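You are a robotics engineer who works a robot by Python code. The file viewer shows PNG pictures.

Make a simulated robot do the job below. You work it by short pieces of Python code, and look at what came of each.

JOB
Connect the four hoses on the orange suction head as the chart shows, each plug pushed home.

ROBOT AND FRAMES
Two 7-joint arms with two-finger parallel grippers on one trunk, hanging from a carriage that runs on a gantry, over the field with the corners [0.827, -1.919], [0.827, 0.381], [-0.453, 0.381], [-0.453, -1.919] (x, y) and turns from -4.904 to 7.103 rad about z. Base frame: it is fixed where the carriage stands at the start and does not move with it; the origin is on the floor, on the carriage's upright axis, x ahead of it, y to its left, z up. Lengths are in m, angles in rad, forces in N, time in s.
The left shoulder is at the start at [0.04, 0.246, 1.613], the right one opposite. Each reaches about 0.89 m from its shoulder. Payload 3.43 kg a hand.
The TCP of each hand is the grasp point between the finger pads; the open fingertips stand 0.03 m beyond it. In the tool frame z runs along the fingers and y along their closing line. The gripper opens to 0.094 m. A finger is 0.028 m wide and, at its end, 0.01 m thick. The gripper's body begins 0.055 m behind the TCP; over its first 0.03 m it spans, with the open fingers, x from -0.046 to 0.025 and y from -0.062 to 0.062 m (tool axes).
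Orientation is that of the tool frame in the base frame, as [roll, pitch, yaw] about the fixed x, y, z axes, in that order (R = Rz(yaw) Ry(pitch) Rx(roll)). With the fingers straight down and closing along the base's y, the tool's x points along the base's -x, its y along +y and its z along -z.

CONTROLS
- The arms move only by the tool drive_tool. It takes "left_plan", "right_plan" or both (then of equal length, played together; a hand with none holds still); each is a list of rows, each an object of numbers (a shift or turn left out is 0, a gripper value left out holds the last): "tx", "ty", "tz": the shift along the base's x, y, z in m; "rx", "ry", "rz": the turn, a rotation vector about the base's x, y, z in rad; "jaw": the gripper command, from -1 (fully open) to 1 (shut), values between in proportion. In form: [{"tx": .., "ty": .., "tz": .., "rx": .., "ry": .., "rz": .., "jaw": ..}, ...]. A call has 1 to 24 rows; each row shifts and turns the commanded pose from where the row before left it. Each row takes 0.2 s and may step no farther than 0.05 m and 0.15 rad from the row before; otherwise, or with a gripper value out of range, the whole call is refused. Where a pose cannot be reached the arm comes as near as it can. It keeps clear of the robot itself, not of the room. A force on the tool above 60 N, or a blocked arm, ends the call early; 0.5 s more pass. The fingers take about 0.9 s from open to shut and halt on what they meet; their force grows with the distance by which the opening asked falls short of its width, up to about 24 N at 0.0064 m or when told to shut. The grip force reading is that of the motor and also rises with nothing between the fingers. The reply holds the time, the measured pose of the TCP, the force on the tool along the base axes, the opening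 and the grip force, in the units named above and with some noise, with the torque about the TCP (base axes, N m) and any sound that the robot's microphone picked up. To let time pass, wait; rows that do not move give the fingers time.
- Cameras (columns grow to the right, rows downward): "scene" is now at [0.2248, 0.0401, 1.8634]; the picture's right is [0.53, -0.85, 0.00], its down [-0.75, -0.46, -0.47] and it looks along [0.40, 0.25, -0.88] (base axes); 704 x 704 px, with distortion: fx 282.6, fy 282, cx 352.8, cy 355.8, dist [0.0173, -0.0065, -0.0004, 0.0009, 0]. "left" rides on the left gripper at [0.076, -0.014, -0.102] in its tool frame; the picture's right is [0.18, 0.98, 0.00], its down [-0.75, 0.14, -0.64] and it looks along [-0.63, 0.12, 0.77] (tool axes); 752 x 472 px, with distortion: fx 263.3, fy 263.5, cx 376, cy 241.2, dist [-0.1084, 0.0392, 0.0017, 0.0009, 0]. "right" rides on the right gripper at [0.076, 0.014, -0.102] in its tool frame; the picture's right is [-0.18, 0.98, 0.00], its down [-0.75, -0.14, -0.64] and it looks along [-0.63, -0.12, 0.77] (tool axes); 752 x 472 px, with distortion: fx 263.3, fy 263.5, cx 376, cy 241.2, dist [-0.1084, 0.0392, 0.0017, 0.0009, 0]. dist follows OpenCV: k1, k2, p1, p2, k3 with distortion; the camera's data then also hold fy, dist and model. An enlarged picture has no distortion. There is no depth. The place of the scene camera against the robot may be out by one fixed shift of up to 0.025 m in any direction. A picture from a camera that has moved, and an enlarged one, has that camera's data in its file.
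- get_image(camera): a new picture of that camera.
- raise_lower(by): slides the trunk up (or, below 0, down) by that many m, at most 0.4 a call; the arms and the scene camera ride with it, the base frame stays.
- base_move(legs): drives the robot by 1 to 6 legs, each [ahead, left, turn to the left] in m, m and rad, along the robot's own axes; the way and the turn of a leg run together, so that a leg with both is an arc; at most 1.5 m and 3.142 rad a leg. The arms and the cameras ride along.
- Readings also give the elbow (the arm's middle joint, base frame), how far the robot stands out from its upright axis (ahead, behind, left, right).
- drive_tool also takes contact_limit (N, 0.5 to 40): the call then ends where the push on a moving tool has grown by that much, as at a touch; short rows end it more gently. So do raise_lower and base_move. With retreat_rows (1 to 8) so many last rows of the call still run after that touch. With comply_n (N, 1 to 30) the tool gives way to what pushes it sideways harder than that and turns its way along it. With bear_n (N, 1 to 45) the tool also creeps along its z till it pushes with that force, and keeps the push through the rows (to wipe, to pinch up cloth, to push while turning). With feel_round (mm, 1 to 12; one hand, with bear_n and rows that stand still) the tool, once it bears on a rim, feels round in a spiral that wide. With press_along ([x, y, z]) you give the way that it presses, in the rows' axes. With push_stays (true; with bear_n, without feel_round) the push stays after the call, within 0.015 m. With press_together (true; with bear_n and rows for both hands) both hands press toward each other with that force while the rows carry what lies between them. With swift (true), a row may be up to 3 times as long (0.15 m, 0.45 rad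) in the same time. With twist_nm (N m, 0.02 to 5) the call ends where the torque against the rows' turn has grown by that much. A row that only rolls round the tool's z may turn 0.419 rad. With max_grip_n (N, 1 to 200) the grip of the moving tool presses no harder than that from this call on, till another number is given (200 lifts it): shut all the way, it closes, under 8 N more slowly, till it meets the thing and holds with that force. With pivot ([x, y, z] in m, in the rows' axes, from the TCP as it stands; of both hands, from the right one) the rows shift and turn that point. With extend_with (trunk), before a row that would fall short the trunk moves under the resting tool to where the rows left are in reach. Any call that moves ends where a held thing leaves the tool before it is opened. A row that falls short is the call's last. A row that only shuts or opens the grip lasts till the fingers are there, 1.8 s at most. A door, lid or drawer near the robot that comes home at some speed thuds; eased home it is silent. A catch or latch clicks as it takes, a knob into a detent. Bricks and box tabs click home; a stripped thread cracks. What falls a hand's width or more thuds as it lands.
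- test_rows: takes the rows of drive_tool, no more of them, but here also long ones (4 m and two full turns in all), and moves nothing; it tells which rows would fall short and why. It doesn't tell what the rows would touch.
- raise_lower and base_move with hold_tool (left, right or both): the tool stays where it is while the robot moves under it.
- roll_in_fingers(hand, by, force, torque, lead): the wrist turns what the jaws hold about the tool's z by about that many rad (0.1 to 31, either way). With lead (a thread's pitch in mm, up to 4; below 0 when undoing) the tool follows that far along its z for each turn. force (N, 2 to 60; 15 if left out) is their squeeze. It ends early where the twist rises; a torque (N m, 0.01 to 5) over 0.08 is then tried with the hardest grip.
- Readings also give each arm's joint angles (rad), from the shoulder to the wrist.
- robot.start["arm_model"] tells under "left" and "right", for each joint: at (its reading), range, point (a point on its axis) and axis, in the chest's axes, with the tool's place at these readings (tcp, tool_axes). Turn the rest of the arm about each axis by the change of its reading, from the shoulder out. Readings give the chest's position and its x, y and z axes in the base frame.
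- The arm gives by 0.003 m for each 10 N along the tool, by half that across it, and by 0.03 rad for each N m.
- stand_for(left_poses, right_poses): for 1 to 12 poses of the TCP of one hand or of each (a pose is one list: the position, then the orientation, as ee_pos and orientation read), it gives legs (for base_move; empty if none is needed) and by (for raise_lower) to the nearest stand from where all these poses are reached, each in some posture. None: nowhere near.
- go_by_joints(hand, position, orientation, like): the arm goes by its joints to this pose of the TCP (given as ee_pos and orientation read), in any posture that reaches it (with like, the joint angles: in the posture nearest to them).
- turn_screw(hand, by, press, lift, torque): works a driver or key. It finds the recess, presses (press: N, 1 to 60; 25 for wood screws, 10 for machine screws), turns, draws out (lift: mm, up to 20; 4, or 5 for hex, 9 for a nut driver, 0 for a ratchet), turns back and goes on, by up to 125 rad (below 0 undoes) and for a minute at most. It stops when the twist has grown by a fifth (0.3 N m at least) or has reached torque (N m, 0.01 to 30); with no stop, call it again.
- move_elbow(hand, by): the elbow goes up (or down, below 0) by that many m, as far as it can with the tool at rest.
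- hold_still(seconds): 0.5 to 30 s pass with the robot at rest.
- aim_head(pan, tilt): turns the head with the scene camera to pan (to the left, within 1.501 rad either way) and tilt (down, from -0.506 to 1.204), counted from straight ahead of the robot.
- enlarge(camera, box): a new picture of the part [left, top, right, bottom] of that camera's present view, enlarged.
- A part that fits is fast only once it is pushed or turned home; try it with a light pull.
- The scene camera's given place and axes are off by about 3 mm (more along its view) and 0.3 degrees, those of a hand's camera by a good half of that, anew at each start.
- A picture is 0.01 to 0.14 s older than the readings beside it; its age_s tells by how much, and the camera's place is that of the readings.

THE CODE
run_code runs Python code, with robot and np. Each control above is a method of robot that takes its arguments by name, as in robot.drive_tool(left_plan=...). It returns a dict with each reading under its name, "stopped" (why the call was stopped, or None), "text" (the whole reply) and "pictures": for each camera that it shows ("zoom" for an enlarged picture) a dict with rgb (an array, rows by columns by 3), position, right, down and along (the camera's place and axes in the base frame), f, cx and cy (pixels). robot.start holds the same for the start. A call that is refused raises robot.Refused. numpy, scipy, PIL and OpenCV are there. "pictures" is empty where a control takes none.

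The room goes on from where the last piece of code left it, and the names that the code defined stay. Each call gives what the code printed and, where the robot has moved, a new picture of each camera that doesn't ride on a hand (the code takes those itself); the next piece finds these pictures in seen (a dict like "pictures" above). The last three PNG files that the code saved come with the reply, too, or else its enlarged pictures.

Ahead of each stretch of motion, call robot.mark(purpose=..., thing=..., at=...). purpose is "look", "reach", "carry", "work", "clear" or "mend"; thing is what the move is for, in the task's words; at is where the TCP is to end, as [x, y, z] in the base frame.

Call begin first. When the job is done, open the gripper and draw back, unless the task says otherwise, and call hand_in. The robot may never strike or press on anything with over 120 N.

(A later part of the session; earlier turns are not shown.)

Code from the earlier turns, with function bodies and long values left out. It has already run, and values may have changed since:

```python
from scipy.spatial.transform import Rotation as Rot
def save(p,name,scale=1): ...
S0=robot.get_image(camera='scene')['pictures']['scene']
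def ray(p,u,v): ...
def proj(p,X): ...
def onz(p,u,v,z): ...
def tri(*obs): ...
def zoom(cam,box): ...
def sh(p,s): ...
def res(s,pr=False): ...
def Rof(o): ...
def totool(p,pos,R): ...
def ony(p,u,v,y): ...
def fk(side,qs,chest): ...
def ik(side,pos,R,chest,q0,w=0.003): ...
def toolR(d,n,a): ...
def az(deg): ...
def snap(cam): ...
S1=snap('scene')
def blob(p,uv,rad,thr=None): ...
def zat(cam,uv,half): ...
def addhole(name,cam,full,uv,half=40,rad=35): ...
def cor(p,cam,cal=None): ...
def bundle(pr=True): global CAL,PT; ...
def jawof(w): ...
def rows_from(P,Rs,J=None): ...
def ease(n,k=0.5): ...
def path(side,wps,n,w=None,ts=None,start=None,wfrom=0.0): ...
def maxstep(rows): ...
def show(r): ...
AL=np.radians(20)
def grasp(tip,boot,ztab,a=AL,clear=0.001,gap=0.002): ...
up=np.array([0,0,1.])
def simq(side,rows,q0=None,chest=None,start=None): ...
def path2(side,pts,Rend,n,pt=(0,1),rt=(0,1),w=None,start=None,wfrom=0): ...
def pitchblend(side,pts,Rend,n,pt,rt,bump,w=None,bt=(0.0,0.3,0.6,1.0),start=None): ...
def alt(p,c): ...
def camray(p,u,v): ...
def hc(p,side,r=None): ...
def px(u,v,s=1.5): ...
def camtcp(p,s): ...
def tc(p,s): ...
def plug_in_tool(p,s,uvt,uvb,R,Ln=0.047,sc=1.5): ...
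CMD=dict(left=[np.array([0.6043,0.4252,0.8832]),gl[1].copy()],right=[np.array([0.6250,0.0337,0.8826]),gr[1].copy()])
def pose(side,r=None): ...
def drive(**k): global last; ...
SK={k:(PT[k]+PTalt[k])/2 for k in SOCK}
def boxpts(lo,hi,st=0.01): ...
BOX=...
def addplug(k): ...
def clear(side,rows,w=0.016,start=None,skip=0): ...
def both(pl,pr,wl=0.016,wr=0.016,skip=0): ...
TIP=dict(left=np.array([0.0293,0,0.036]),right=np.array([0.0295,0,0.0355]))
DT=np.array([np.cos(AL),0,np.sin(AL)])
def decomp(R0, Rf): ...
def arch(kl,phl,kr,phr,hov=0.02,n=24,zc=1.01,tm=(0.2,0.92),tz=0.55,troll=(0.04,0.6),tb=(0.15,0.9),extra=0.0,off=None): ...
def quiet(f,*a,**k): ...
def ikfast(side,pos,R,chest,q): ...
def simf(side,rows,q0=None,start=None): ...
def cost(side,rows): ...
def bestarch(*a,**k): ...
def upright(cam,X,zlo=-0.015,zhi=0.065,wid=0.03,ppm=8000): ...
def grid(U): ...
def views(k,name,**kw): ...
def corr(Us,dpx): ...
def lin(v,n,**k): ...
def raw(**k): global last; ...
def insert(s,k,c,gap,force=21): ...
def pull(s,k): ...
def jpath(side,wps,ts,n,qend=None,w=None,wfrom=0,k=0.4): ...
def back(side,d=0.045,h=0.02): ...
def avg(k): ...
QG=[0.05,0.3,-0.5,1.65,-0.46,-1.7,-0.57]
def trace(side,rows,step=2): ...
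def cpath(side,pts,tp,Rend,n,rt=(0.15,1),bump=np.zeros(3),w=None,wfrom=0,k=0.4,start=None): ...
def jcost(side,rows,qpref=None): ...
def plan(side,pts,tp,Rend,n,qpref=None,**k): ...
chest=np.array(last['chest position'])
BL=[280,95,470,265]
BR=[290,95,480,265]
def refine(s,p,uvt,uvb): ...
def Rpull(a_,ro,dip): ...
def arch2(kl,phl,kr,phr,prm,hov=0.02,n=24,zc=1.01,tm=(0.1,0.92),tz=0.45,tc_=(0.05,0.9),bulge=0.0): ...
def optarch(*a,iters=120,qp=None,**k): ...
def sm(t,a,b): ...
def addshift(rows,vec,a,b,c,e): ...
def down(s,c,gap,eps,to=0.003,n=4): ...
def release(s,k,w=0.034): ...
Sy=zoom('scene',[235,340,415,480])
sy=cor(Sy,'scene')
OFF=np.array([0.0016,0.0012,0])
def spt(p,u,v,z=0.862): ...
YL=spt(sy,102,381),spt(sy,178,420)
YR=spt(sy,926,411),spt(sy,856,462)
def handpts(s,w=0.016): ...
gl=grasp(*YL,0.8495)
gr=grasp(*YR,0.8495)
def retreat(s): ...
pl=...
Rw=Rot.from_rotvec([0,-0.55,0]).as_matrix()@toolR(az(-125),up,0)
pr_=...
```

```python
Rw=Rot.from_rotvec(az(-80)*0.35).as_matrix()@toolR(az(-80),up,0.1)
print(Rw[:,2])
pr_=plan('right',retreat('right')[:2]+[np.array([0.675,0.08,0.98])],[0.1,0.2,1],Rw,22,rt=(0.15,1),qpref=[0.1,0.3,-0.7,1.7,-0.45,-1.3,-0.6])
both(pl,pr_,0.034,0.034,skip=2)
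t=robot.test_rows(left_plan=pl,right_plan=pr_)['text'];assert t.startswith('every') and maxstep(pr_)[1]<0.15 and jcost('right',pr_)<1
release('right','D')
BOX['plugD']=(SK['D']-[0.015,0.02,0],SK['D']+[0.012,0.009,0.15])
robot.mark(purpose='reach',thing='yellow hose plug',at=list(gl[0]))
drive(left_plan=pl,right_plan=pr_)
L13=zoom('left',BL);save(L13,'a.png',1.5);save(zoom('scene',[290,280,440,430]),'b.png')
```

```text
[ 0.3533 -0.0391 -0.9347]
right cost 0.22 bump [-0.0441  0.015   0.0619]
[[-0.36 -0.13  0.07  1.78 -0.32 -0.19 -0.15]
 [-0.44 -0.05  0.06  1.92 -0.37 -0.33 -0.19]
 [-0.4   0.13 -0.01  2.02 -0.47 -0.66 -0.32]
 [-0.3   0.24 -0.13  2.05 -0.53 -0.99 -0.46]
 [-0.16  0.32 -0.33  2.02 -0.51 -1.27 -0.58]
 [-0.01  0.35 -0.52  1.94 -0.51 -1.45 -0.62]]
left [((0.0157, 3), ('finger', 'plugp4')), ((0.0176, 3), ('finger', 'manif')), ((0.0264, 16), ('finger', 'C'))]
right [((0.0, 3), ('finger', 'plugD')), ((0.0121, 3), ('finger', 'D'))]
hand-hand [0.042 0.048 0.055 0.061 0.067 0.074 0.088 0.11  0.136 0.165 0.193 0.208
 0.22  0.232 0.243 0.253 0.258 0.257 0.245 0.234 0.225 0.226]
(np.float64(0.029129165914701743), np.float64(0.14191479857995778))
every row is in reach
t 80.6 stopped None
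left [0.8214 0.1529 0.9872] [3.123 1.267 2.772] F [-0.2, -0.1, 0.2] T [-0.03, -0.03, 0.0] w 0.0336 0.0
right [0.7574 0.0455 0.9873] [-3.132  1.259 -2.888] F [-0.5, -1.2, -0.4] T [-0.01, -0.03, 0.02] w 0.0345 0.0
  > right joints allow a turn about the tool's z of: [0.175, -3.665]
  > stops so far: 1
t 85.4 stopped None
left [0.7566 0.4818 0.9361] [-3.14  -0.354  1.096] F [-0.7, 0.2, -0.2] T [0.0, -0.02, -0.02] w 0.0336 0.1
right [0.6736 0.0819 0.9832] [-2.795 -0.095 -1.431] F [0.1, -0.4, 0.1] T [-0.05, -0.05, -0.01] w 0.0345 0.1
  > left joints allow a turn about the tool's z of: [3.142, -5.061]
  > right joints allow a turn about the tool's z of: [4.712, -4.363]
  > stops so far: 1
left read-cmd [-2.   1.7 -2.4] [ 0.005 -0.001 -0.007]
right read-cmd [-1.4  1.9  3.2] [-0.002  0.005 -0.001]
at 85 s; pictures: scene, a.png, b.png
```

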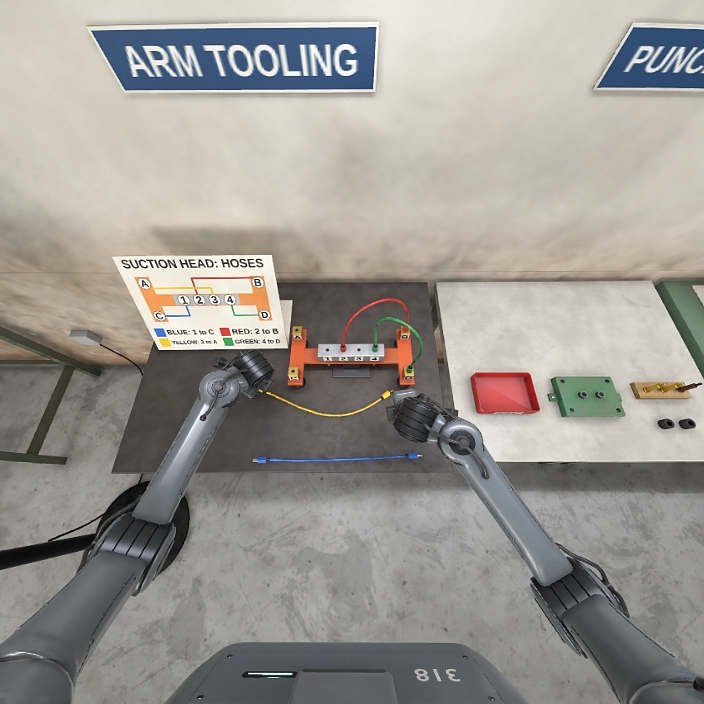

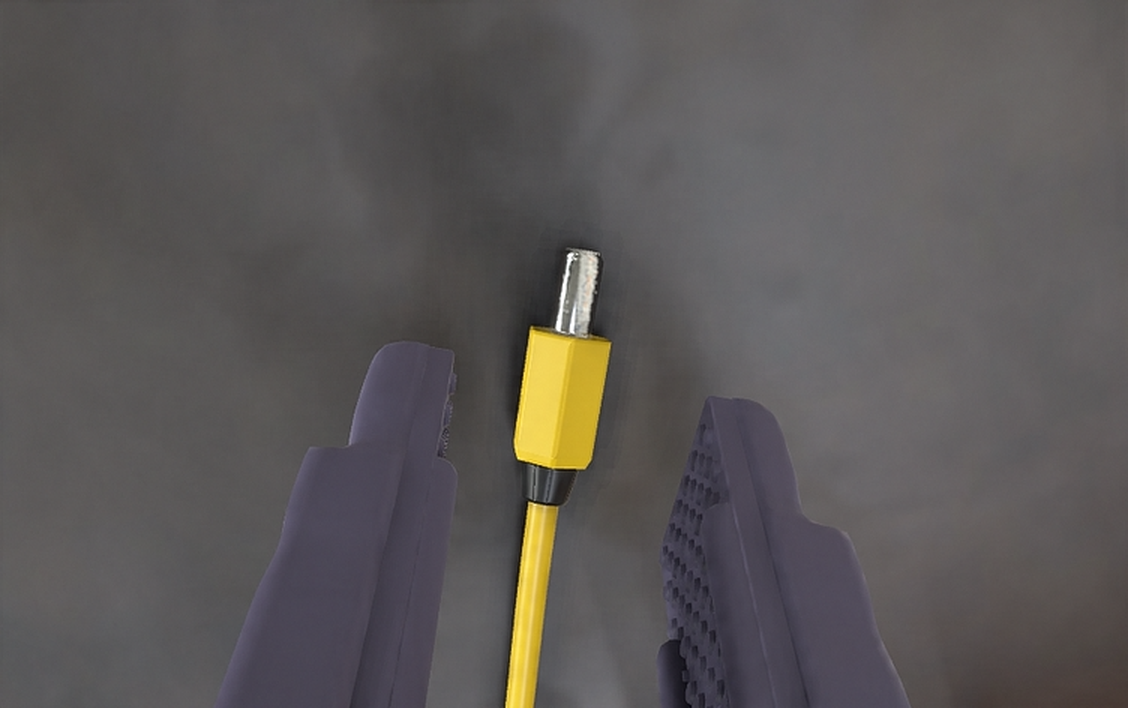

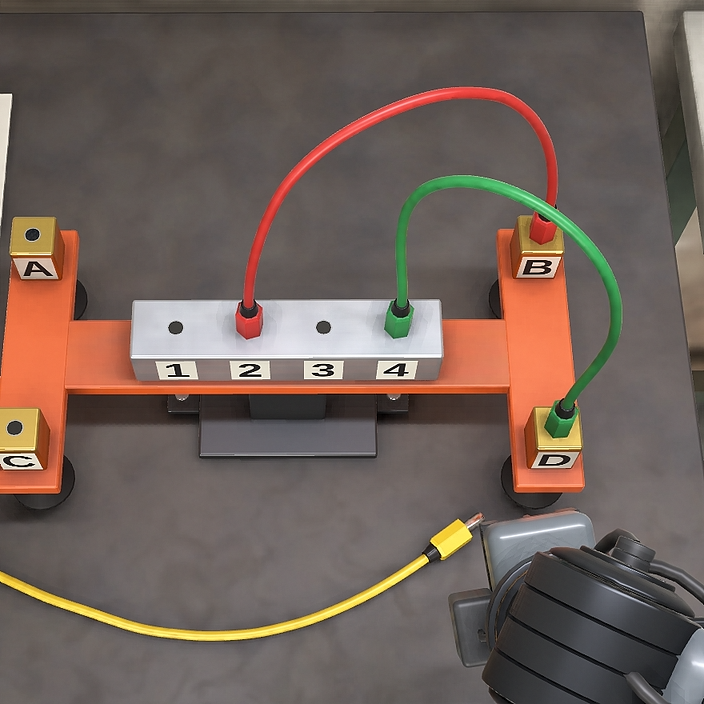

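```python
gl=refine('left',L13,(582,252),(543,501))
g=gl[0].copy();g[2]=np.clip(g[2],0.8843,0.8858)
rows=path2('left',[g],gl[1],7)+[dict(jaw=1)]
clear('left',rows,0.034)
robot.mark(purpose='reach',thing='yellow hose plug',at=list(g))
drive(left_plan=rows)
L14=zoom('left',BL);save(L14,'a.png',1.5)
```

```text
left tip [0.7773 0.5129 0.8589] boot [0.7567 0.4707 0.8589] grasp [0.7598 0.477  0.8832] turn [-0.     -0.      0.0133]
left [((0.0003, 7), ('finger', 'table')), ((0.0138, 7), ('body', 'C')), ((0.0154, 8), ('body', 'armL'))]
t 87.8 stopped None
left [0.7585 0.4775 0.883 ] [-3.141 -0.356  1.108] F [0.5, 0.3, 3.0] T [-0.01, -0.05, 0.0] w 0.0157 23.8
right [0.6758 0.0787 0.9824] [-2.795 -0.095 -1.431] F [-0.2, -0.4, -0.7] T [0.02, -0.02, 0.02] w 0.0345 0.1
  > left joints allow a turn about the tool's z of: [3.665, -3.84]
  > stops so far: 1
left read-cmd [-1.3  0.5 -1.3] [ 0.006 -0.003 -0.009]
right read-cmd [ 0.8 -1.3  2.4] [-0.002  0.005 -0.001]
at 88 s; pictures: scene, a.png
```

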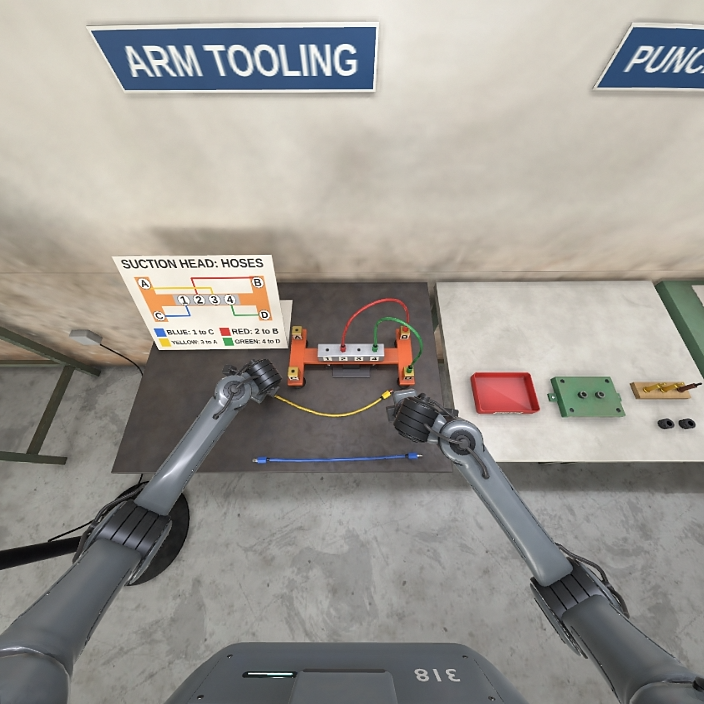

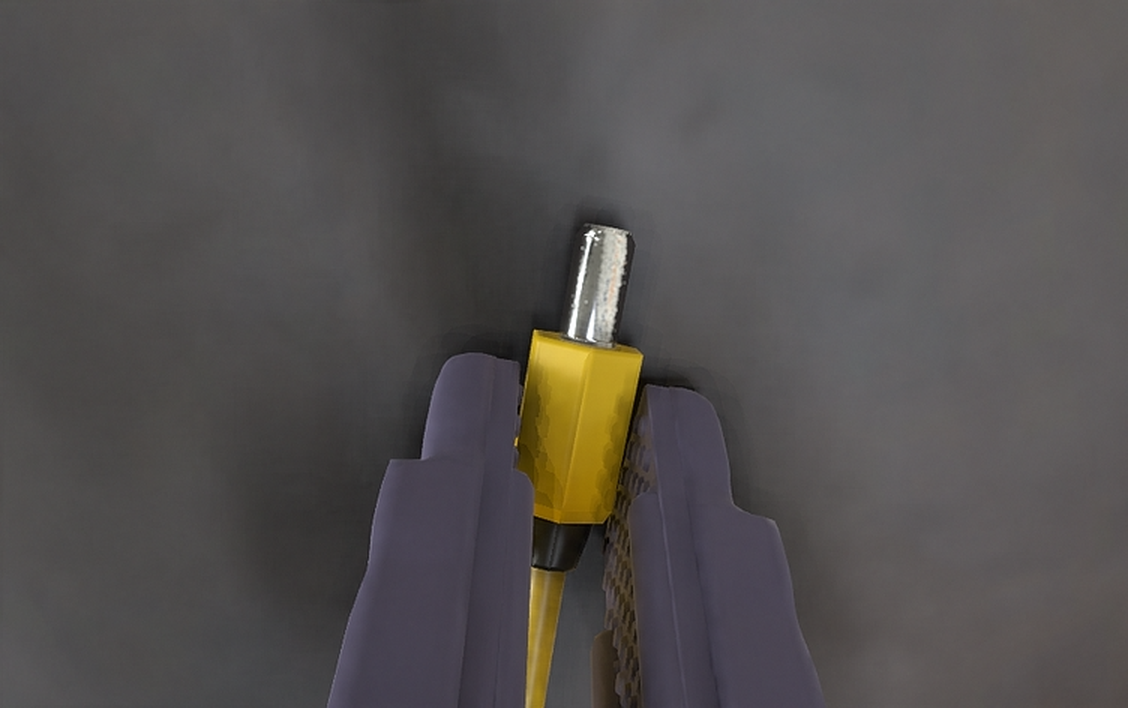

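```python
TIP['left']=np.array([0.0312,0,0.0367])
P=np.array([0.635,0.54,0.915])
rows=cpath('left',[pose('left')[0]+[-0.012,0.012,0.014],P],[0.18,1],toolR(az(100),up,AL),10,rt=(0.08,1))
clear('left',rows,skip=1);t=robot.test_rows(left_plan=rows)['text'];print(t,np.round(simf('left',rows)[0][-1],2));assert t.startswith('every')
robot.mark(purpose='carry',thing='yellow hose, clear of the frame',at=list(P))
drive(left_plan=rows)
Sy=zoom('scene',[235,340,415,480]);save(Sy,'a.png',1.5);Ry=snap('right');save(Ry,'b.png',1.5)
```

```text
left [((0.0135, 2), ('finger', 'table')), ((0.029, 2), ('body', 'armL')), ((0.0296, 2), ('body', 'C'))]
every row is in reach [-0.13  0.32 -0.16  1.73 -0.31 -1.68 -0.9 ]
t 90.3 stopped None
left [0.6335 0.5408 0.9119] [ 3.139 -0.35   1.739] F [-0.6, 0.0, -0.7] T [0.01, 0.01, -0.01] w 0.0157 23.9
right [0.6757 0.0787 0.9824] [-2.795 -0.095 -1.431] F [-0.6, -0.1, -0.5] T [0.02, 0.02, -0.03] w 0.0345 0.1
  > left joints allow a turn about the tool's z of: [2.793, -5.061]
  > stops so far: 1
left read-cmd [-1.5  0.8 -3.1] [ 0.001 -0.002 -0.007]
right read-cmd [ 0.7 -1.3  2.4] [-0.002  0.005 -0.001]
at 90 s; pictures: scene, a.png, b.png
```

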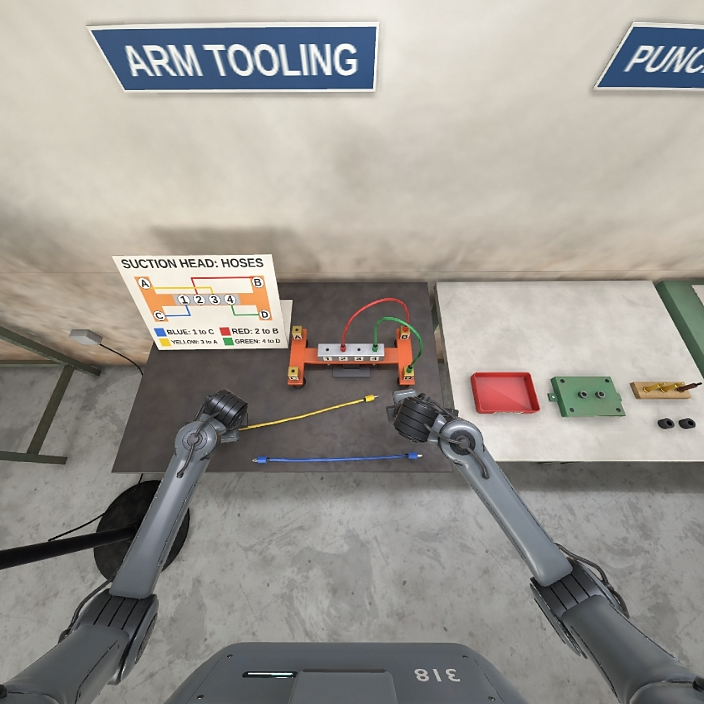

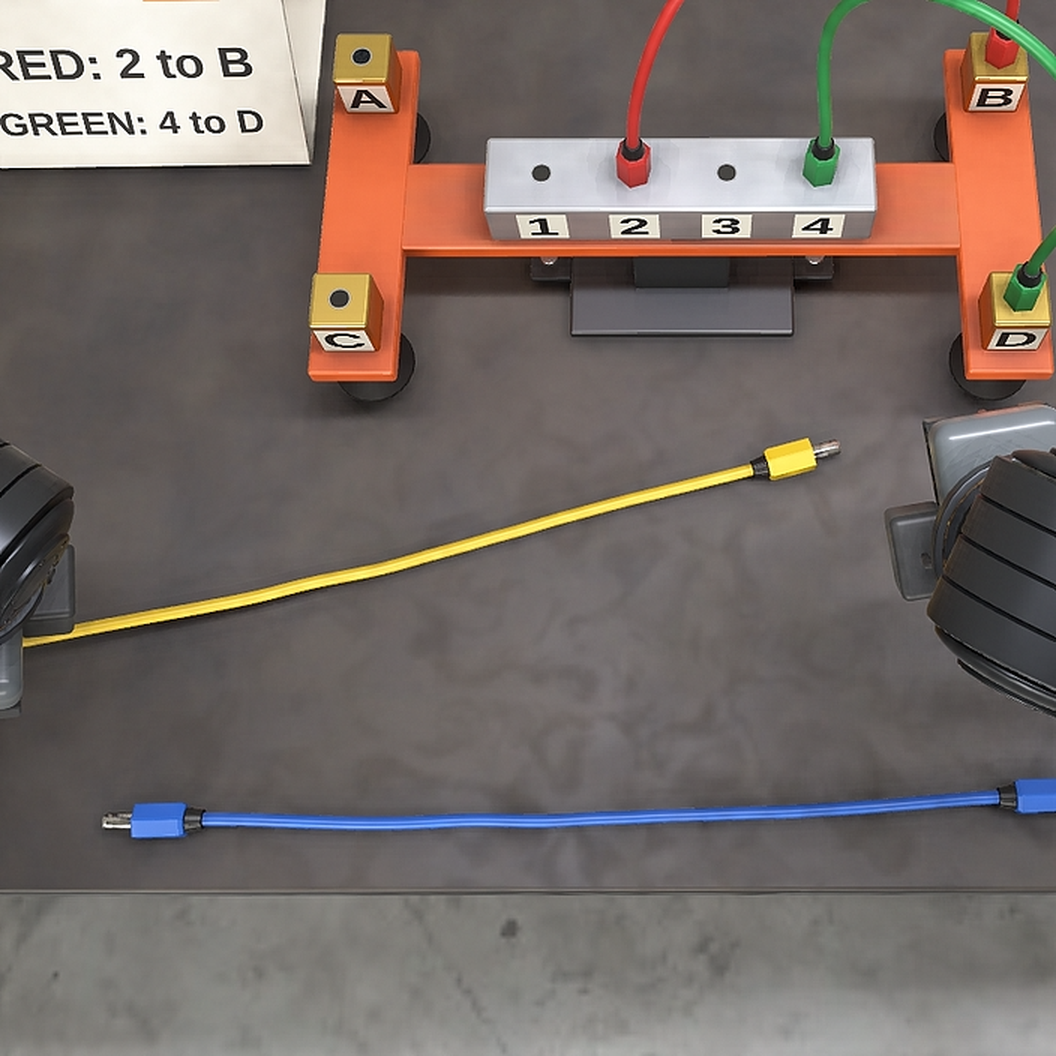

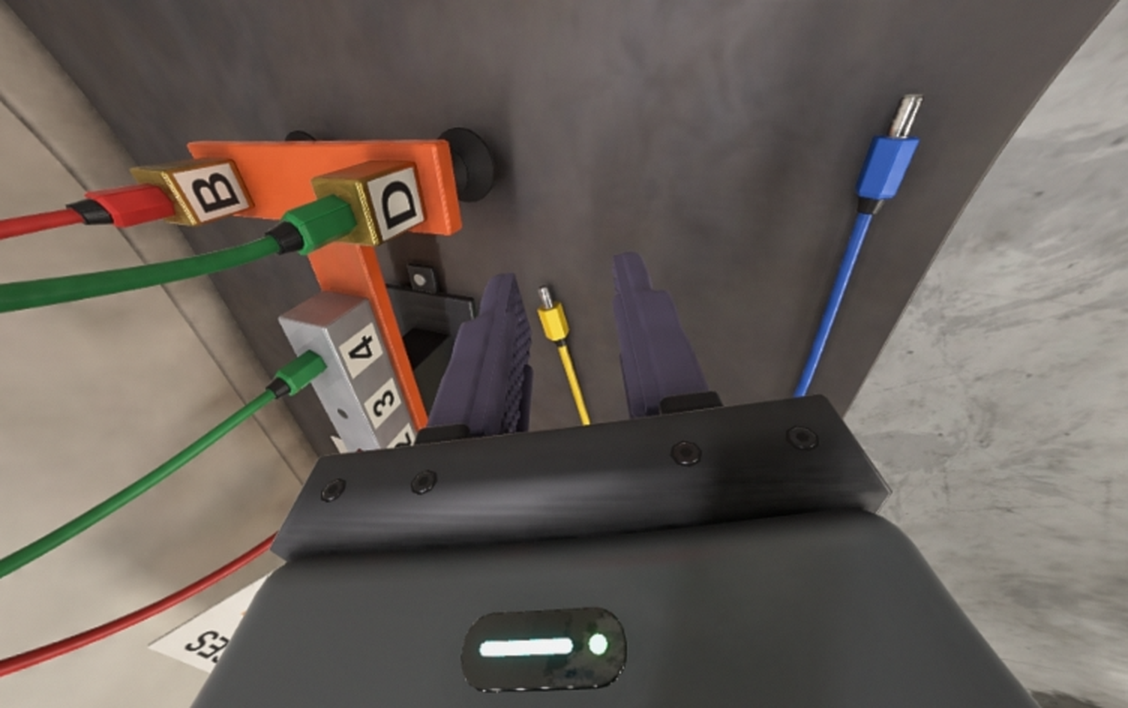

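```python
sy=cor(Sy,'scene');YR=spt(sy,839,446),spt(sy,752,469);gr=grasp(*YR,0.8495);print(YR,gr[0])
pr_=plan('right',[np.array([0.69,0.14,0.955]),gr[0]+0.035*up],[0.55,1],gr[1],9,rt=(0,0.95),qpref=[0.4,0.05,-0.85,1.2,-0.45,-1.6,-0.65])
clear('right',pr_,0.034);clear('right',[{}],0.034,start=gr);t=robot.test_rows(right_plan=pr_)['text'];print(t);assert t.startswith('every')
robot.mark(purpose='reach',thing='second yellow plug',at=list(gr[0]))
drive(right_plan=pr_)
R15=zoom('right',BR);save(R15,'a.png',1.5)
```

```text
(array([0.7397, 0.1306, 0.862 ]), array([0.7278, 0.1756, 0.862 ])) [0.7296 0.1685 0.8835]
right cost 0.13 bump [ 0.0066 -0.0045  0.0121]
[[ 0.02  0.32 -0.55  1.9  -0.54 -1.49 -0.58]
 [ 0.2   0.15 -0.68  1.62 -0.54 -1.66 -0.6 ]
 [ 0.4  -0.   -0.76  1.2  -0.5  -1.66 -0.63]]
right []
right [((0.0, 1), ('finger', 'table'))]
every row is in reach
t 92.6 stopped None
left [0.6335 0.5407 0.9117] [ 3.14  -0.352  1.738] F [-0.5, 0.6, 0.7] T [-0.03, 0.01, 0.0] w 0.0157 23.6
right [0.7298 0.169  0.9205] [ 3.135 -0.351 -1.309] F [-0.8, -0.4, -0.4] T [-0.01, 0.01, 0.01] w 0.0345 0.0
  > right joints allow a turn about the tool's z of: [3.84, -3.316]
  > stops so far: 1
left read-cmd [-1.5  0.7 -3.3] [ 0.003 -0.001 -0.008]
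right read-cmd [0.2 0.5 2. ] [-0.003  0.005  0.001]
at 93 s; pictures: scene, a.png
```

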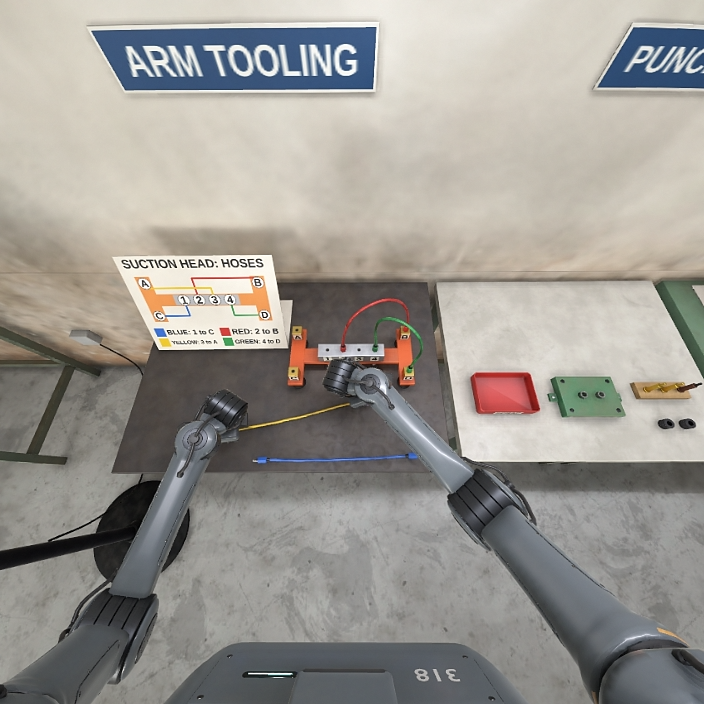

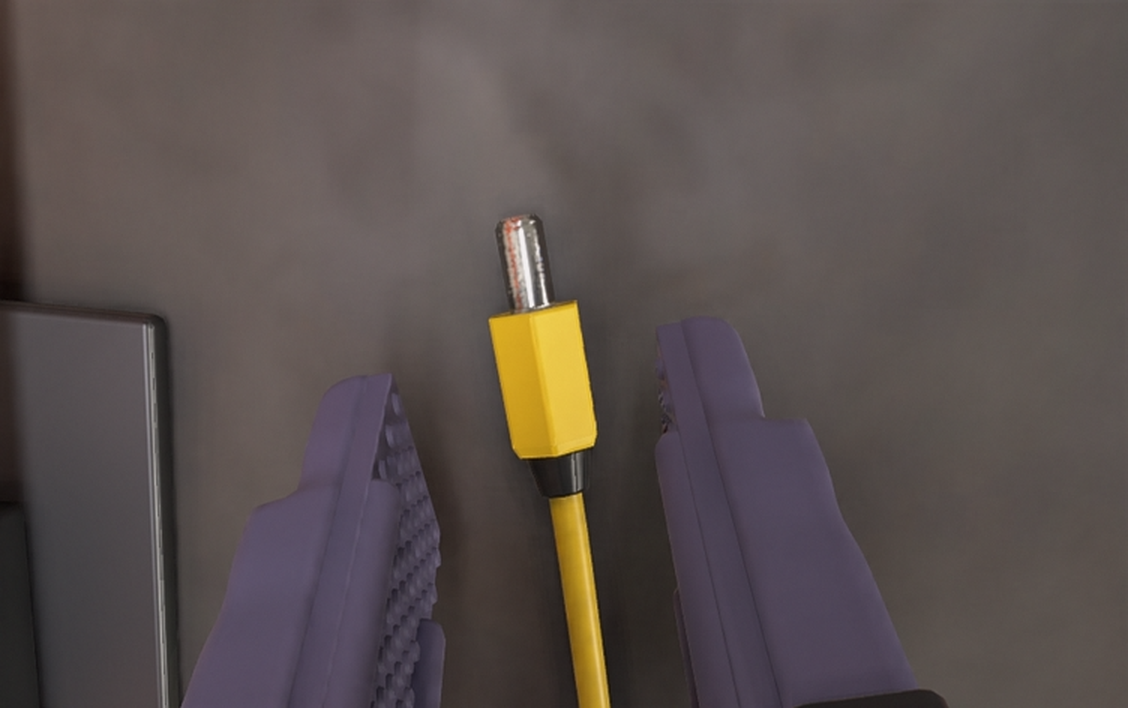

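```python
gr=refine('right',R15,(518,218),(566,493))
g=gr[0].copy();g[2]=np.clip(g[2],0.8815,0.883)
robot.mark(purpose='reach',thing='second yellow plug',at=list(g))
drive(right_plan=path2('right',[g],gr[1],5)+[dict(jaw=1)])
R16=zoom('right',BR);save(R16,'a.png',1.5)
def arch2(kl,phl,kr,phr,prm,hov=0.02,n=24,zc=(1.01,1.01),tm=(0.1,0.92),tz=0.45,tc_=(0.05,0.9),bulge=0.0,td=0.75):
    t=np.linspace(0,1,n+1);out={};s0={s:pose(s) for s in CMD}
    Rf=dict(left=toolR([0,0,-1],az(phl),AL),right=toolR([0,0,-1],az(phr),AL))
    bf=dict(left=SK[kl]+up*(hov+0.047),right=SK[kr]+up*(hov+0.047))
    BT={s:TIP[s]-0.047*DT for s in CMD};b0={s:s0[s][0]+s0[s][1]@BT[s] for s in CMD}
    u=sm(t,*tc_);v0=b0['left']-b0['right'];v1=bf['left']-bf['right']
    c0,c1=np.linalg.norm(v0[:2]),np.linalg.norm(v1[:2]);a0,a1=np.arctan2(v0[1],v0[0]),np.arctan2(v1[1],v1[0])
    c=c0+(c1-c0)*(0.3*u+0.7*u**2)+bulge*np.sin(np.pi*u)-0.006*np.sin(np.pi*np.clip(t*2,0,1));an=a0+(a1-a0)*u
    m0=(b0['left']+b0['right'])/2;m1=(bf['left']+bf['right'])/2;m=m0+(m1-m0)*sm(t,*tm)[:,None]
    v=np.stack([c*np.cos(an),c*np.sin(an),0*c],1);Bs={};Ds={}
    for s,sg,z_ in(('left',1,zc[0]),('right',-1,zc[1])):
        R0=s0[s][1];d0=R0@DT;ax=np.cross(d0,-up);th=np.arctan2(np.linalg.norm(ax),d0@-up);ax/=np.linalg.norm(ax)
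        yaw=(a1+(0 if sg>0 else np.pi)-np.arctan2(d0[1],d0[0])+np.pi)%(2*np.pi)-np.pi
        G=lambda y,x:Rot.from_rotvec(up*yaw*y).as_matrix()@Rot.from_rotvec(ax*th*x).as_matrix()
        roll=Rot.from_matrix(G(1,1).T@Rf[s]@R0.T).as_rotvec()@d0
        k=prm[s];uy,ub,ur=sm(t,k[0],k[1]),sm(t,k[2],k[3]),sm(t,k[4],k[5])
        Rs=[G(y,x)@Rot.from_rotvec(d0*(roll*r+k[6]*np.sin(np.pi*r))).as_matrix()@R0 for y,x,r in zip(uy,ub,ur)]
        B=m+sg*v/2;zt=max(z_+0.047,bf[s][2],b0[s][2])
        B[:,2]=b0[s][2]+(zt-b0[s][2])*sm(t,0,tz)+(bf[s][2]-zt)*sm(t,td,1)
        out[s]=rows_from(np.array([b-R@BT[s] for b,R in zip(B,Rs)]),Rs);Bs[s]=B;Ds[s]=np.array([R@DT for R in Rs])
    return out,Bs,Ds
p,R=pose('right');TIP['right']=np.array([0.0298,0,0.036])
pl,pr_=optarch('A',137,'p3',-178,zc=(1.05,1.02),tm=(0.18,0.86),tc_=(0.08,0.84),td=0.78,iters=140)
both(pl,pr_,skip=1)
```

```text
right tip [0.7404 0.1291 0.8569] boot [0.728  0.1744 0.8569] grasp [0.7298 0.1677 0.8812] turn [-0.      0.      0.0079]
t 94.5 stopped None
left [0.6335 0.5407 0.9117] [ 3.14  -0.352  1.738] F [-0.5, -0.2, -0.3] T [0.0, 0.0, -0.01] w 0.0157 24.1
right [0.7303 0.1679 0.8842] [ 3.136 -0.353 -1.303] F [0.3, 0.5, 0.3] T [0.03, 0.0, 0.0] w 0.0158 23.6
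  > right joints allow a turn about the tool's z of: [2.793, -4.189]
  > stops so far: 1
left read-cmd [-1.5  0.7 -3.3] [ 0.003 -0.001 -0.008]
right read-cmd [0.5 0.2 2.7] [-0.005  0.004 -0.001]
{'left': (np.float64(11.677106671965957), array([ 0.04  ,  0.798 ,  0.0965,  0.7903,  0.0829,  0.95  , -0.0182])), 'right': (np.float64(0.4534983807590829), array([0.132 , 0.95  , 0.0752, 0.8237, 0.0515, 0.9057, 0.148 ]))}
[[-0.13  0.33 -0.16  1.72 -0.32 -1.66 -0.89]
 [-0.17  0.2   0.03  1.96 -0.36 -1.78 -1.08]
 [ 0.08 -0.36  0.57  2.07 -0.32 -1.78 -1.76]
 [ 0.45 -0.4   0.82  1.91  0.19 -1.87 -2.26]
 [ 0.74 -0.4   1.06  1.56  0.76 -1.86 -2.63]
 [ 1.08 -0.4   1.55  1.3   1.1  -1.57 -3.  ]
 [ 1.19 -0.4   1.95  1.23  0.83 -1.37 -3.  ]]
[[ 0.44 -0.01 -0.83  1.06 -0.47 -1.55 -0.62]
 [ 0.29  0.07 -0.69  1.48 -0.53 -1.64 -0.61]
 [ 0.03  0.11 -0.43  1.92 -0.49 -1.4  -0.54]
 [-0.07  0.2  -0.45  2.02 -0.16 -1.04 -0.37]
 [-0.12  0.07 -0.5   1.88  0.19 -0.65 -0.28]
 [-0.07 -0.15 -0.48  1.63  0.42 -0.35 -0.19]
 [-0.06 -0.2  -0.48  1.51  0.5  -0.24 -0.18]]
[0.64 0.53 0.89] [-0.2  1.  -0. ] [0.73 0.17 0.86] [ 0.3 -1.  -0. ] 0.374
[0.64 0.53 0.94] [-0.1  1.  -0. ] [0.73 0.18 0.91] [ 0.3 -1.  -0. ] 0.369
[0.67 0.53 1.01] [-0.   1.  -0.3] [0.72 0.18 0.98] [ 0.2 -0.9 -0.3] 0.353
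[0.73 0.5  1.07] [ 0.   0.8 -0.6] [0.74 0.17 1.04] [ 0.1 -0.8 -0.6] 0.332
[0.79 0.47 1.1 ] [ 0.1  0.6 -0.8] [0.76 0.17 1.07] [-0.  -0.6 -0.8] 0.305
[0.84 0.43 1.1 ] [ 0.1  0.3 -0.9] [0.79 0.18 1.07] [-0.  -0.4 -0.9] 0.264
[0.89 0.39 1.1 ] [ 0.  0. -1.] [0.82 0.19 1.07] [-0.  -0.1 -1. ] 0.215
[0.91 0.37 1.07] [-0. -0. -1.] [0.85 0.19 1.05] [-0.  0. -1.] 0.194
[0.91 0.37 1.03] [-0. -0. -1.] [0.85 0.19 1.03] [-0.  0. -1.] 0.194
left [((0.0, 19), ('body', 'chart')), ((0.0, 19), ('finger', 'chart'))]
right [((0.0064, 20), ('finger', 'plugp4')), ((0.0102, 23), ('finger', 'plugp2')), ((0.0271, 2), ('finger', 'table'))]
hand-hand [0.133 0.131 0.138 0.169 0.219 0.267 0.278 0.283 0.287 0.289 0.29  0.281
 0.265 0.248 0.231 0.213 0.195 0.177 0.162 0.155 0.146 0.14  0.139 0.139]
(np.float64(0.028241782419439677), np.float64(0.14350358346463996))
left hand would fall short: row 14, 15, 16, 17, 19, 20, 21, 22, 23, 24 (row 14: the arm would meet the robot's body; short by 0.011 m and 0.052 rad; another posture of the arm reaches the last pose; with extend_with the robot looks for a place from which the rows are in reach)
at 95 s; pictures: scene, a.png
```

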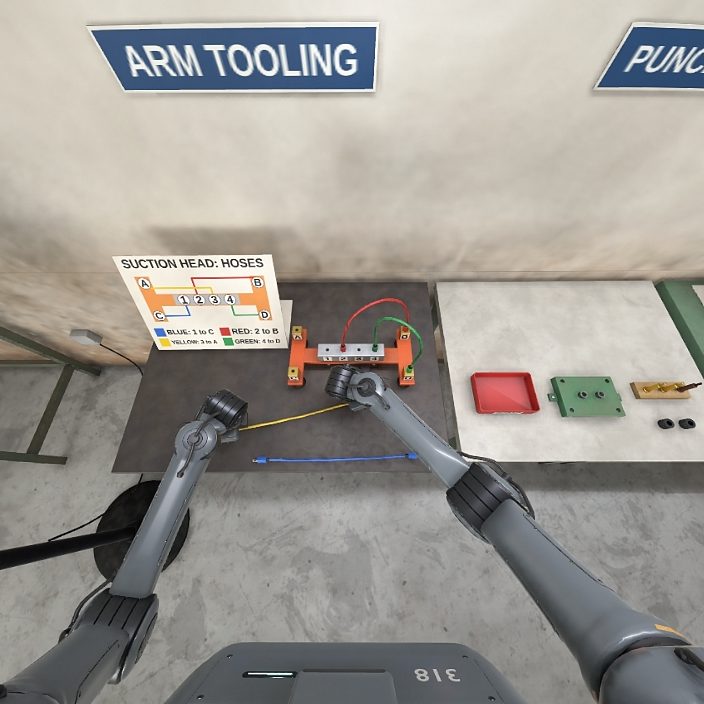

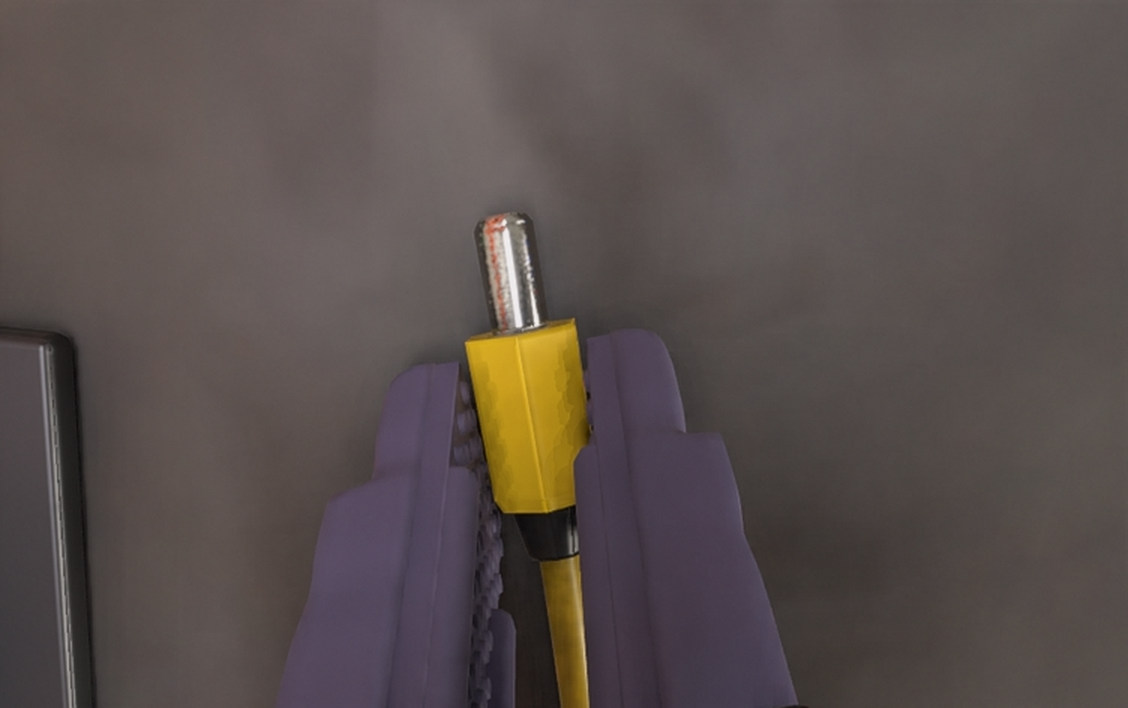

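```python
s0c=cor(S0,'scene');s1c=cor(S1,'scene')
print('chart top right',tri((s0c,573/1.5,350/1.5),(s1c,272,255)),'bottom right',onz(sy,*px(310,164),0.852))
def optarch(*a,iters=120,qp=None,**k):
    rng=np.random.default_rng(1);lo=np.array([0.04,0.5,0.04,0.6,0.04,0.3,-0.7]);hi=np.array([0.45,0.95,0.45,0.95,0.4,0.95,0.7])
    best={s:(1e9,None) for s in CMD}
    seeds=[[0.05,0.9,0.15,0.9,0.05,0.7,0],[0.2,0.9,0.2,0.9,0.04,0.45,0],[0.3,0.9,0.3,0.9,0.04,0.4,0],[0.25,0.9,0.25,0.9,0.04,0.6,0.3],[0.25,0.9,0.25,0.9,0.04,0.6,-0.3],[0.1,0.9,0.15,0.9,0.04,0.8,0.4],[0.1,0.9,0.15,0.9,0.04,0.8,-0.4]]
    for i in range(iters):
        prm={s:(np.array(seeds[i]) if i<len(seeds) else rng.uniform(lo,hi) if i<35 else np.clip(best[s][1]+rng.normal(0,0.05,7),lo,hi)) for s in CMD}
        o,_,_=arch2(*a,prm,**k)
        for s in CMD:
            c=jcost(s,o[s],None if qp is None else qp[s])+0.2*prm[s][6]**2
            if c<best[s][0]: best[s]=(c,prm[s])
    print(best);o,Bs,Ds=arch2(*a,{s:best[s][1] for s in CMD},**k)
    for s in CMD: print(np.round(simf(s,o[s])[0][::4],2))
    for i in range(0,len(Bs['left']),3): print(np.round(Bs['left'][i],2),np.round(Ds['left'][i],1),np.round(Bs['right'][i],2),np.round(Ds['right'][i],1),round(np.linalg.norm(Bs['left'][i]-Bs['right'][i]),3))
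    return o['left'],o['right']
pl,pr_=optarch('A',148,'p3',-178,zc=(1.045,1.015),tm=(0.2,0.9),tc_=(0.1,0.84),td=0.8,tz=0.55,iters=160)
both(pl,pr_,skip=1)
```

```text
chart top right (array([1.0054, 0.3995, 1.1655]), [0.0011, 0.0011]) bottom right [0.9057 0.419  0.852 ]
{'left': (np.float64(0.35490099306894424), array([ 0.2272,  0.934 ,  0.04  ,  0.95  ,  0.04  ,  0.7352, -0.1672])), 'right': (np.float64(0.40835077022331906), array([0.1158, 0.95  , 0.0401, 0.8168, 0.04  , 0.821 , 0.0886]))}
[[-0.13  0.33 -0.16  1.72 -0.32 -1.66 -0.89]
 [-0.31  0.33 -0.03  2.01 -0.3  -1.51 -0.87]
 [-0.41  0.17  0.15  2.15 -0.32 -1.07 -0.81]
 [-0.26  0.01  0.24  2.11 -0.5  -0.83 -0.59]
 [-0.1  -0.12  0.22  1.9  -0.47 -0.64 -0.47]
 [ 0.12 -0.13  0.29  1.61 -0.73 -0.56 -0.18]
 [ 0.19 -0.1   0.34  1.35 -0.81 -0.41 -0.17]]
[[ 0.44 -0.01 -0.83  1.06 -0.47 -1.55 -0.62]
 [ 0.27  0.1  -0.67  1.47 -0.53 -1.53 -0.6 ]
 [ 0.02  0.2  -0.49  1.86 -0.44 -1.24 -0.47]
 [-0.1   0.24 -0.5   2.01 -0.08 -0.96 -0.34]
 [-0.14  0.08 -0.56  1.87  0.31 -0.59 -0.28]
 [-0.07 -0.14 -0.53  1.63  0.49 -0.34 -0.18]
 [-0.04 -0.17 -0.51  1.5   0.53 -0.25 -0.14]]
[0.64 0.53 0.89] [-0.2  1.  -0. ] [0.73 0.17 0.86] [ 0.3 -1.  -0. ] 0.374
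[0.64 0.53 0.93] [-0.2  1.  -0.1] [0.73 0.18 0.9 ] [ 0.3 -1.  -0.1] 0.369
[0.66 0.53 0.98] [-0.2  0.9 -0.3] [0.71 0.18 0.95] [ 0.2 -0.9 -0.4] 0.356
[0.72 0.51 1.03] [-0.1  0.8 -0.5] [0.73 0.17 1.  ] [ 0.1 -0.8 -0.6] 0.335
[0.78 0.48 1.08] [ 0.   0.7 -0.7] [0.75 0.17 1.05] [-0.  -0.6 -0.8] 0.307
[0.83 0.44 1.09] [ 0.1  0.5 -0.9] [0.78 0.18 1.06] [-0.  -0.3 -0.9] 0.266
[0.88 0.4  1.09] [ 0.1  0.3 -1. ] [0.81 0.19 1.06] [-0.  -0.1 -1. ] 0.216
[0.91 0.37 1.07] [ 0.  0. -1.] [0.84 0.19 1.05] [-0. -0. -1.] 0.195
[0.91 0.37 1.03] [-0. -0. -1.] [0.85 0.19 1.03] [-0.  0. -1.] 0.194
left [((0.008, 22), ('finger', 'chart')), ((0.0146, 24), ('body', 'chart')), ((0.0224, 24), ('cam', 'armL')), ((0.0228, 24), ('cam', 'C'))]
right [((0.0067, 22), ('finger', 'plugp4')), ((0.0102, 23), ('finger', 'plugp2')), ((0.0183, 2), ('finger', 'table')), ((0.0299, 3), ('cam', 'plugD'))]
hand-hand [0.133 0.141 0.168 0.21  0.24  0.263 0.27  0.27  0.268 0.265 0.261 0.247
 0.23  0.212 0.193 0.174 0.156 0.139 0.126 0.122 0.123 0.124 0.124 0.123]
(np.float64(0.025688878053914396), np.float64(0.14763245140403428))
every row is in reach
at 95 s; pictures: scene
```

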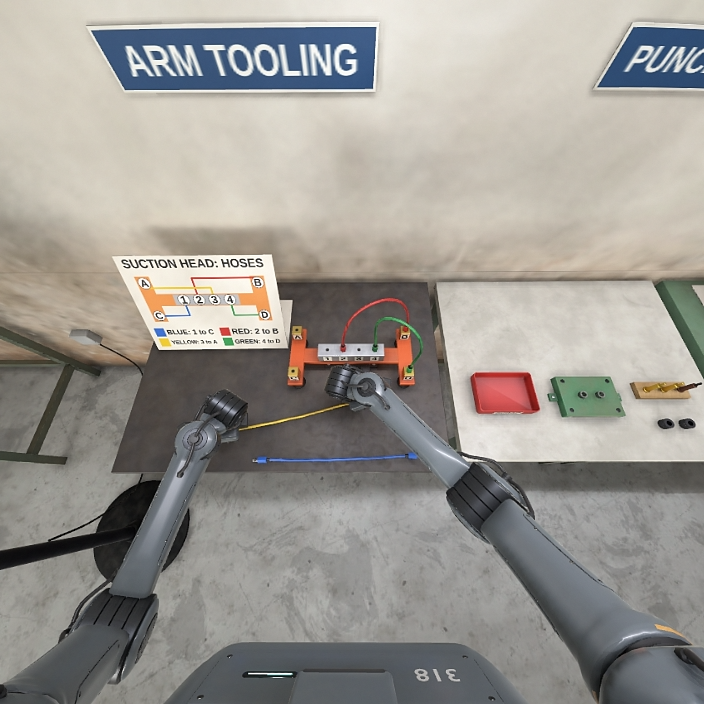

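```python
BOX['chart']=([0.935,0.41,0.95],[1.1,0.85,1.2]);BOX['chart2']=([0.9,0.415,0.85],[1.1,0.85,0.95])
robot.mark(purpose='carry',thing='yellow hose to socket A and port 3',at=list(SK['A']+[-0.02,0.013,0.06]))
drive(left_plan=pl,right_plan=pr_)
UA=views('A','a.png');U3=views('p3','b.png');save(zoom('scene',[270,270,430,430]),'c.png')
```

```text
t 99.7 stopped None
left [0.8883 0.3857 1.0213] [3.129 1.216 2.566] F [0.0, -0.1, -0.3] T [0.0, 0.0, 0.01] w 0.0157 24.3
right [0.8212 0.1879 1.0251] [-3.141  1.222 -3.1  ] F [0.7, -0.1, 0.1] T [0.0, -0.02, 0.02] w 0.0158 24.0
  > left joints allow a turn about the tool's z of: [4.538, -0.524]
  > right joints allow a turn about the tool's z of: [0.0, -6.283]
  > stops so far: 1
left read-cmd [-2.6  2.1 -3.1] [ 0.007  0.003 -0.005]
right read-cmd [-1.  -0.1  2.3] [-0.    -0.     0.006]
at 100 s; pictures: scene, a.png, b.png, c.png
```

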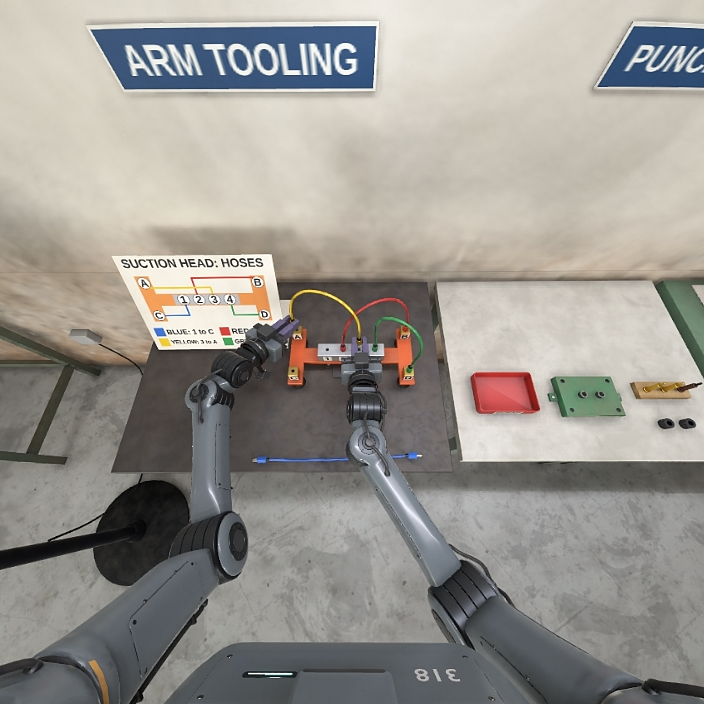

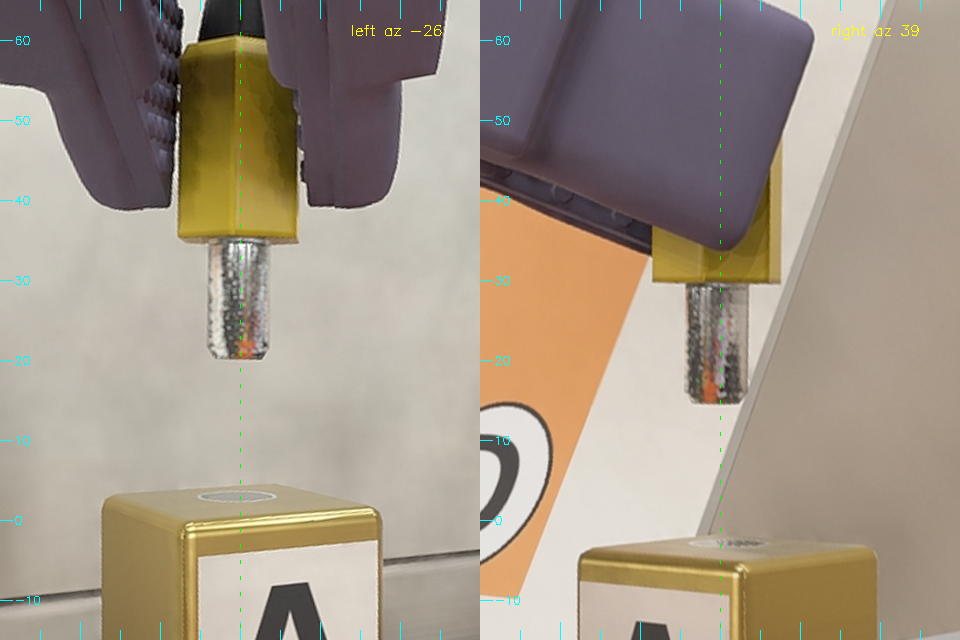

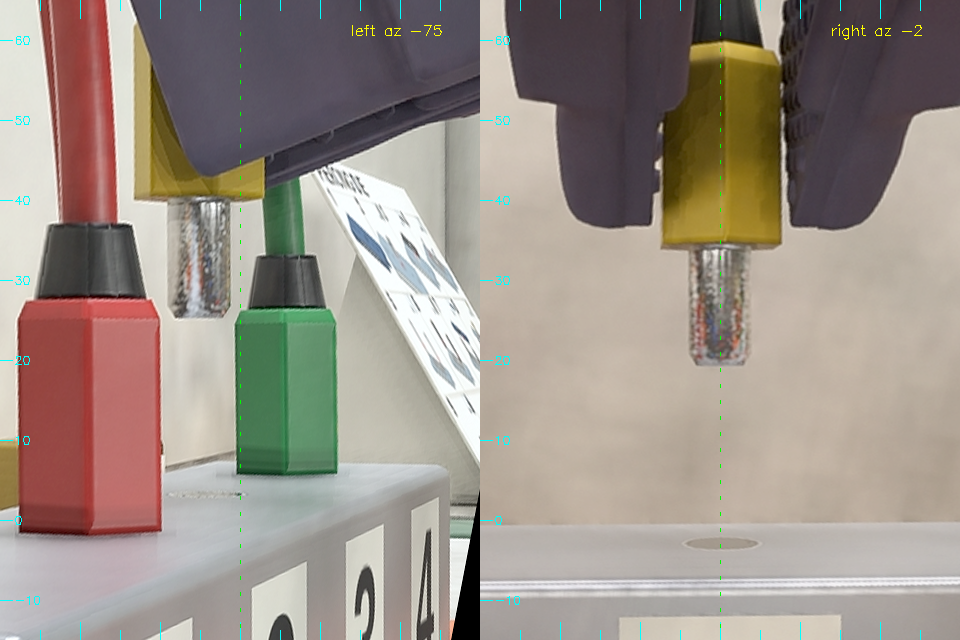

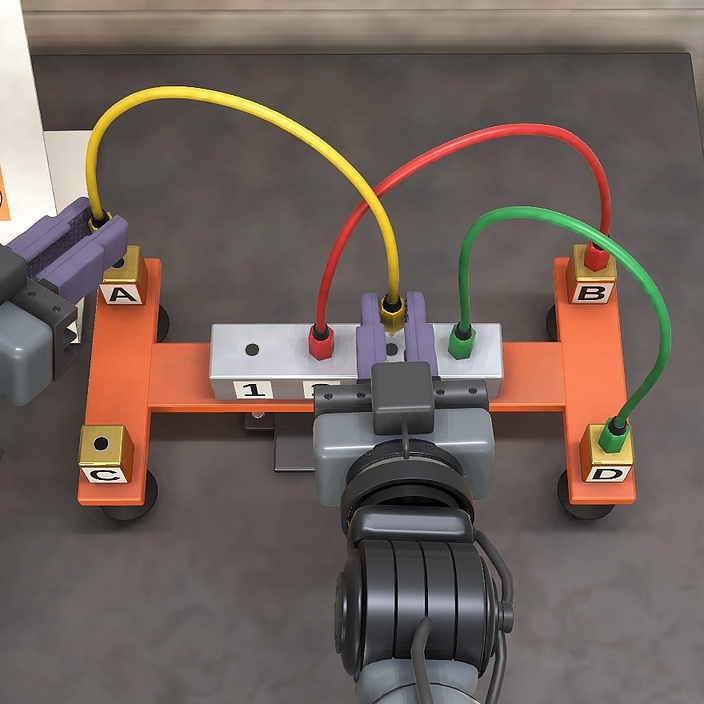

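```python
cl=corr(UA,[-1,12]);cr=corr(U3,[5.5,1.5]);print(cl,cr)
robot.mark(purpose='carry',thing='yellow plugs to socket A and port 3',at=list(CMD['left'][0]+cl-0.016*up))
drive(left_plan=down('left',cl,0.0173,0.3,0.004),right_plan=down('right',cr,0.0222,0.8,0.004))
UA=views('A','a.png',zlo=-0.02,zhi=0.04);U3=views('p3','b.png',zlo=-0.02,zhi=0.04)
```

```text
[ 0.0016 -0.0006  0.    ] [-0.0007 -0.0002  0.    ]
t 101.0 stopped None
left [0.8901 0.3839 1.008 ] [3.129 1.216 2.566] F [0.3, 0.4, -1.1] T [0.02, 0.02, 0.02] w 0.0157 23.9
right [0.8207 0.1881 1.0065] [-3.139  1.227 -3.099] F [0.2, -0.2, -0.2] T [0.02, 0.0, 0.02] w 0.0158 23.8
  > left joints allow a turn about the tool's z of: [4.712, -0.524]
  > right joints allow a turn about the tool's z of: [0.0, -6.283]
  > stops so far: 1
left read-cmd [-2.2  0.8 -2.9] [ 0.01   0.007 -0.005]
right read-cmd [-0.2  0.3  2.2] [-0.001  0.009  0.005]
at 101 s; pictures: scene, a.png, b.png
```

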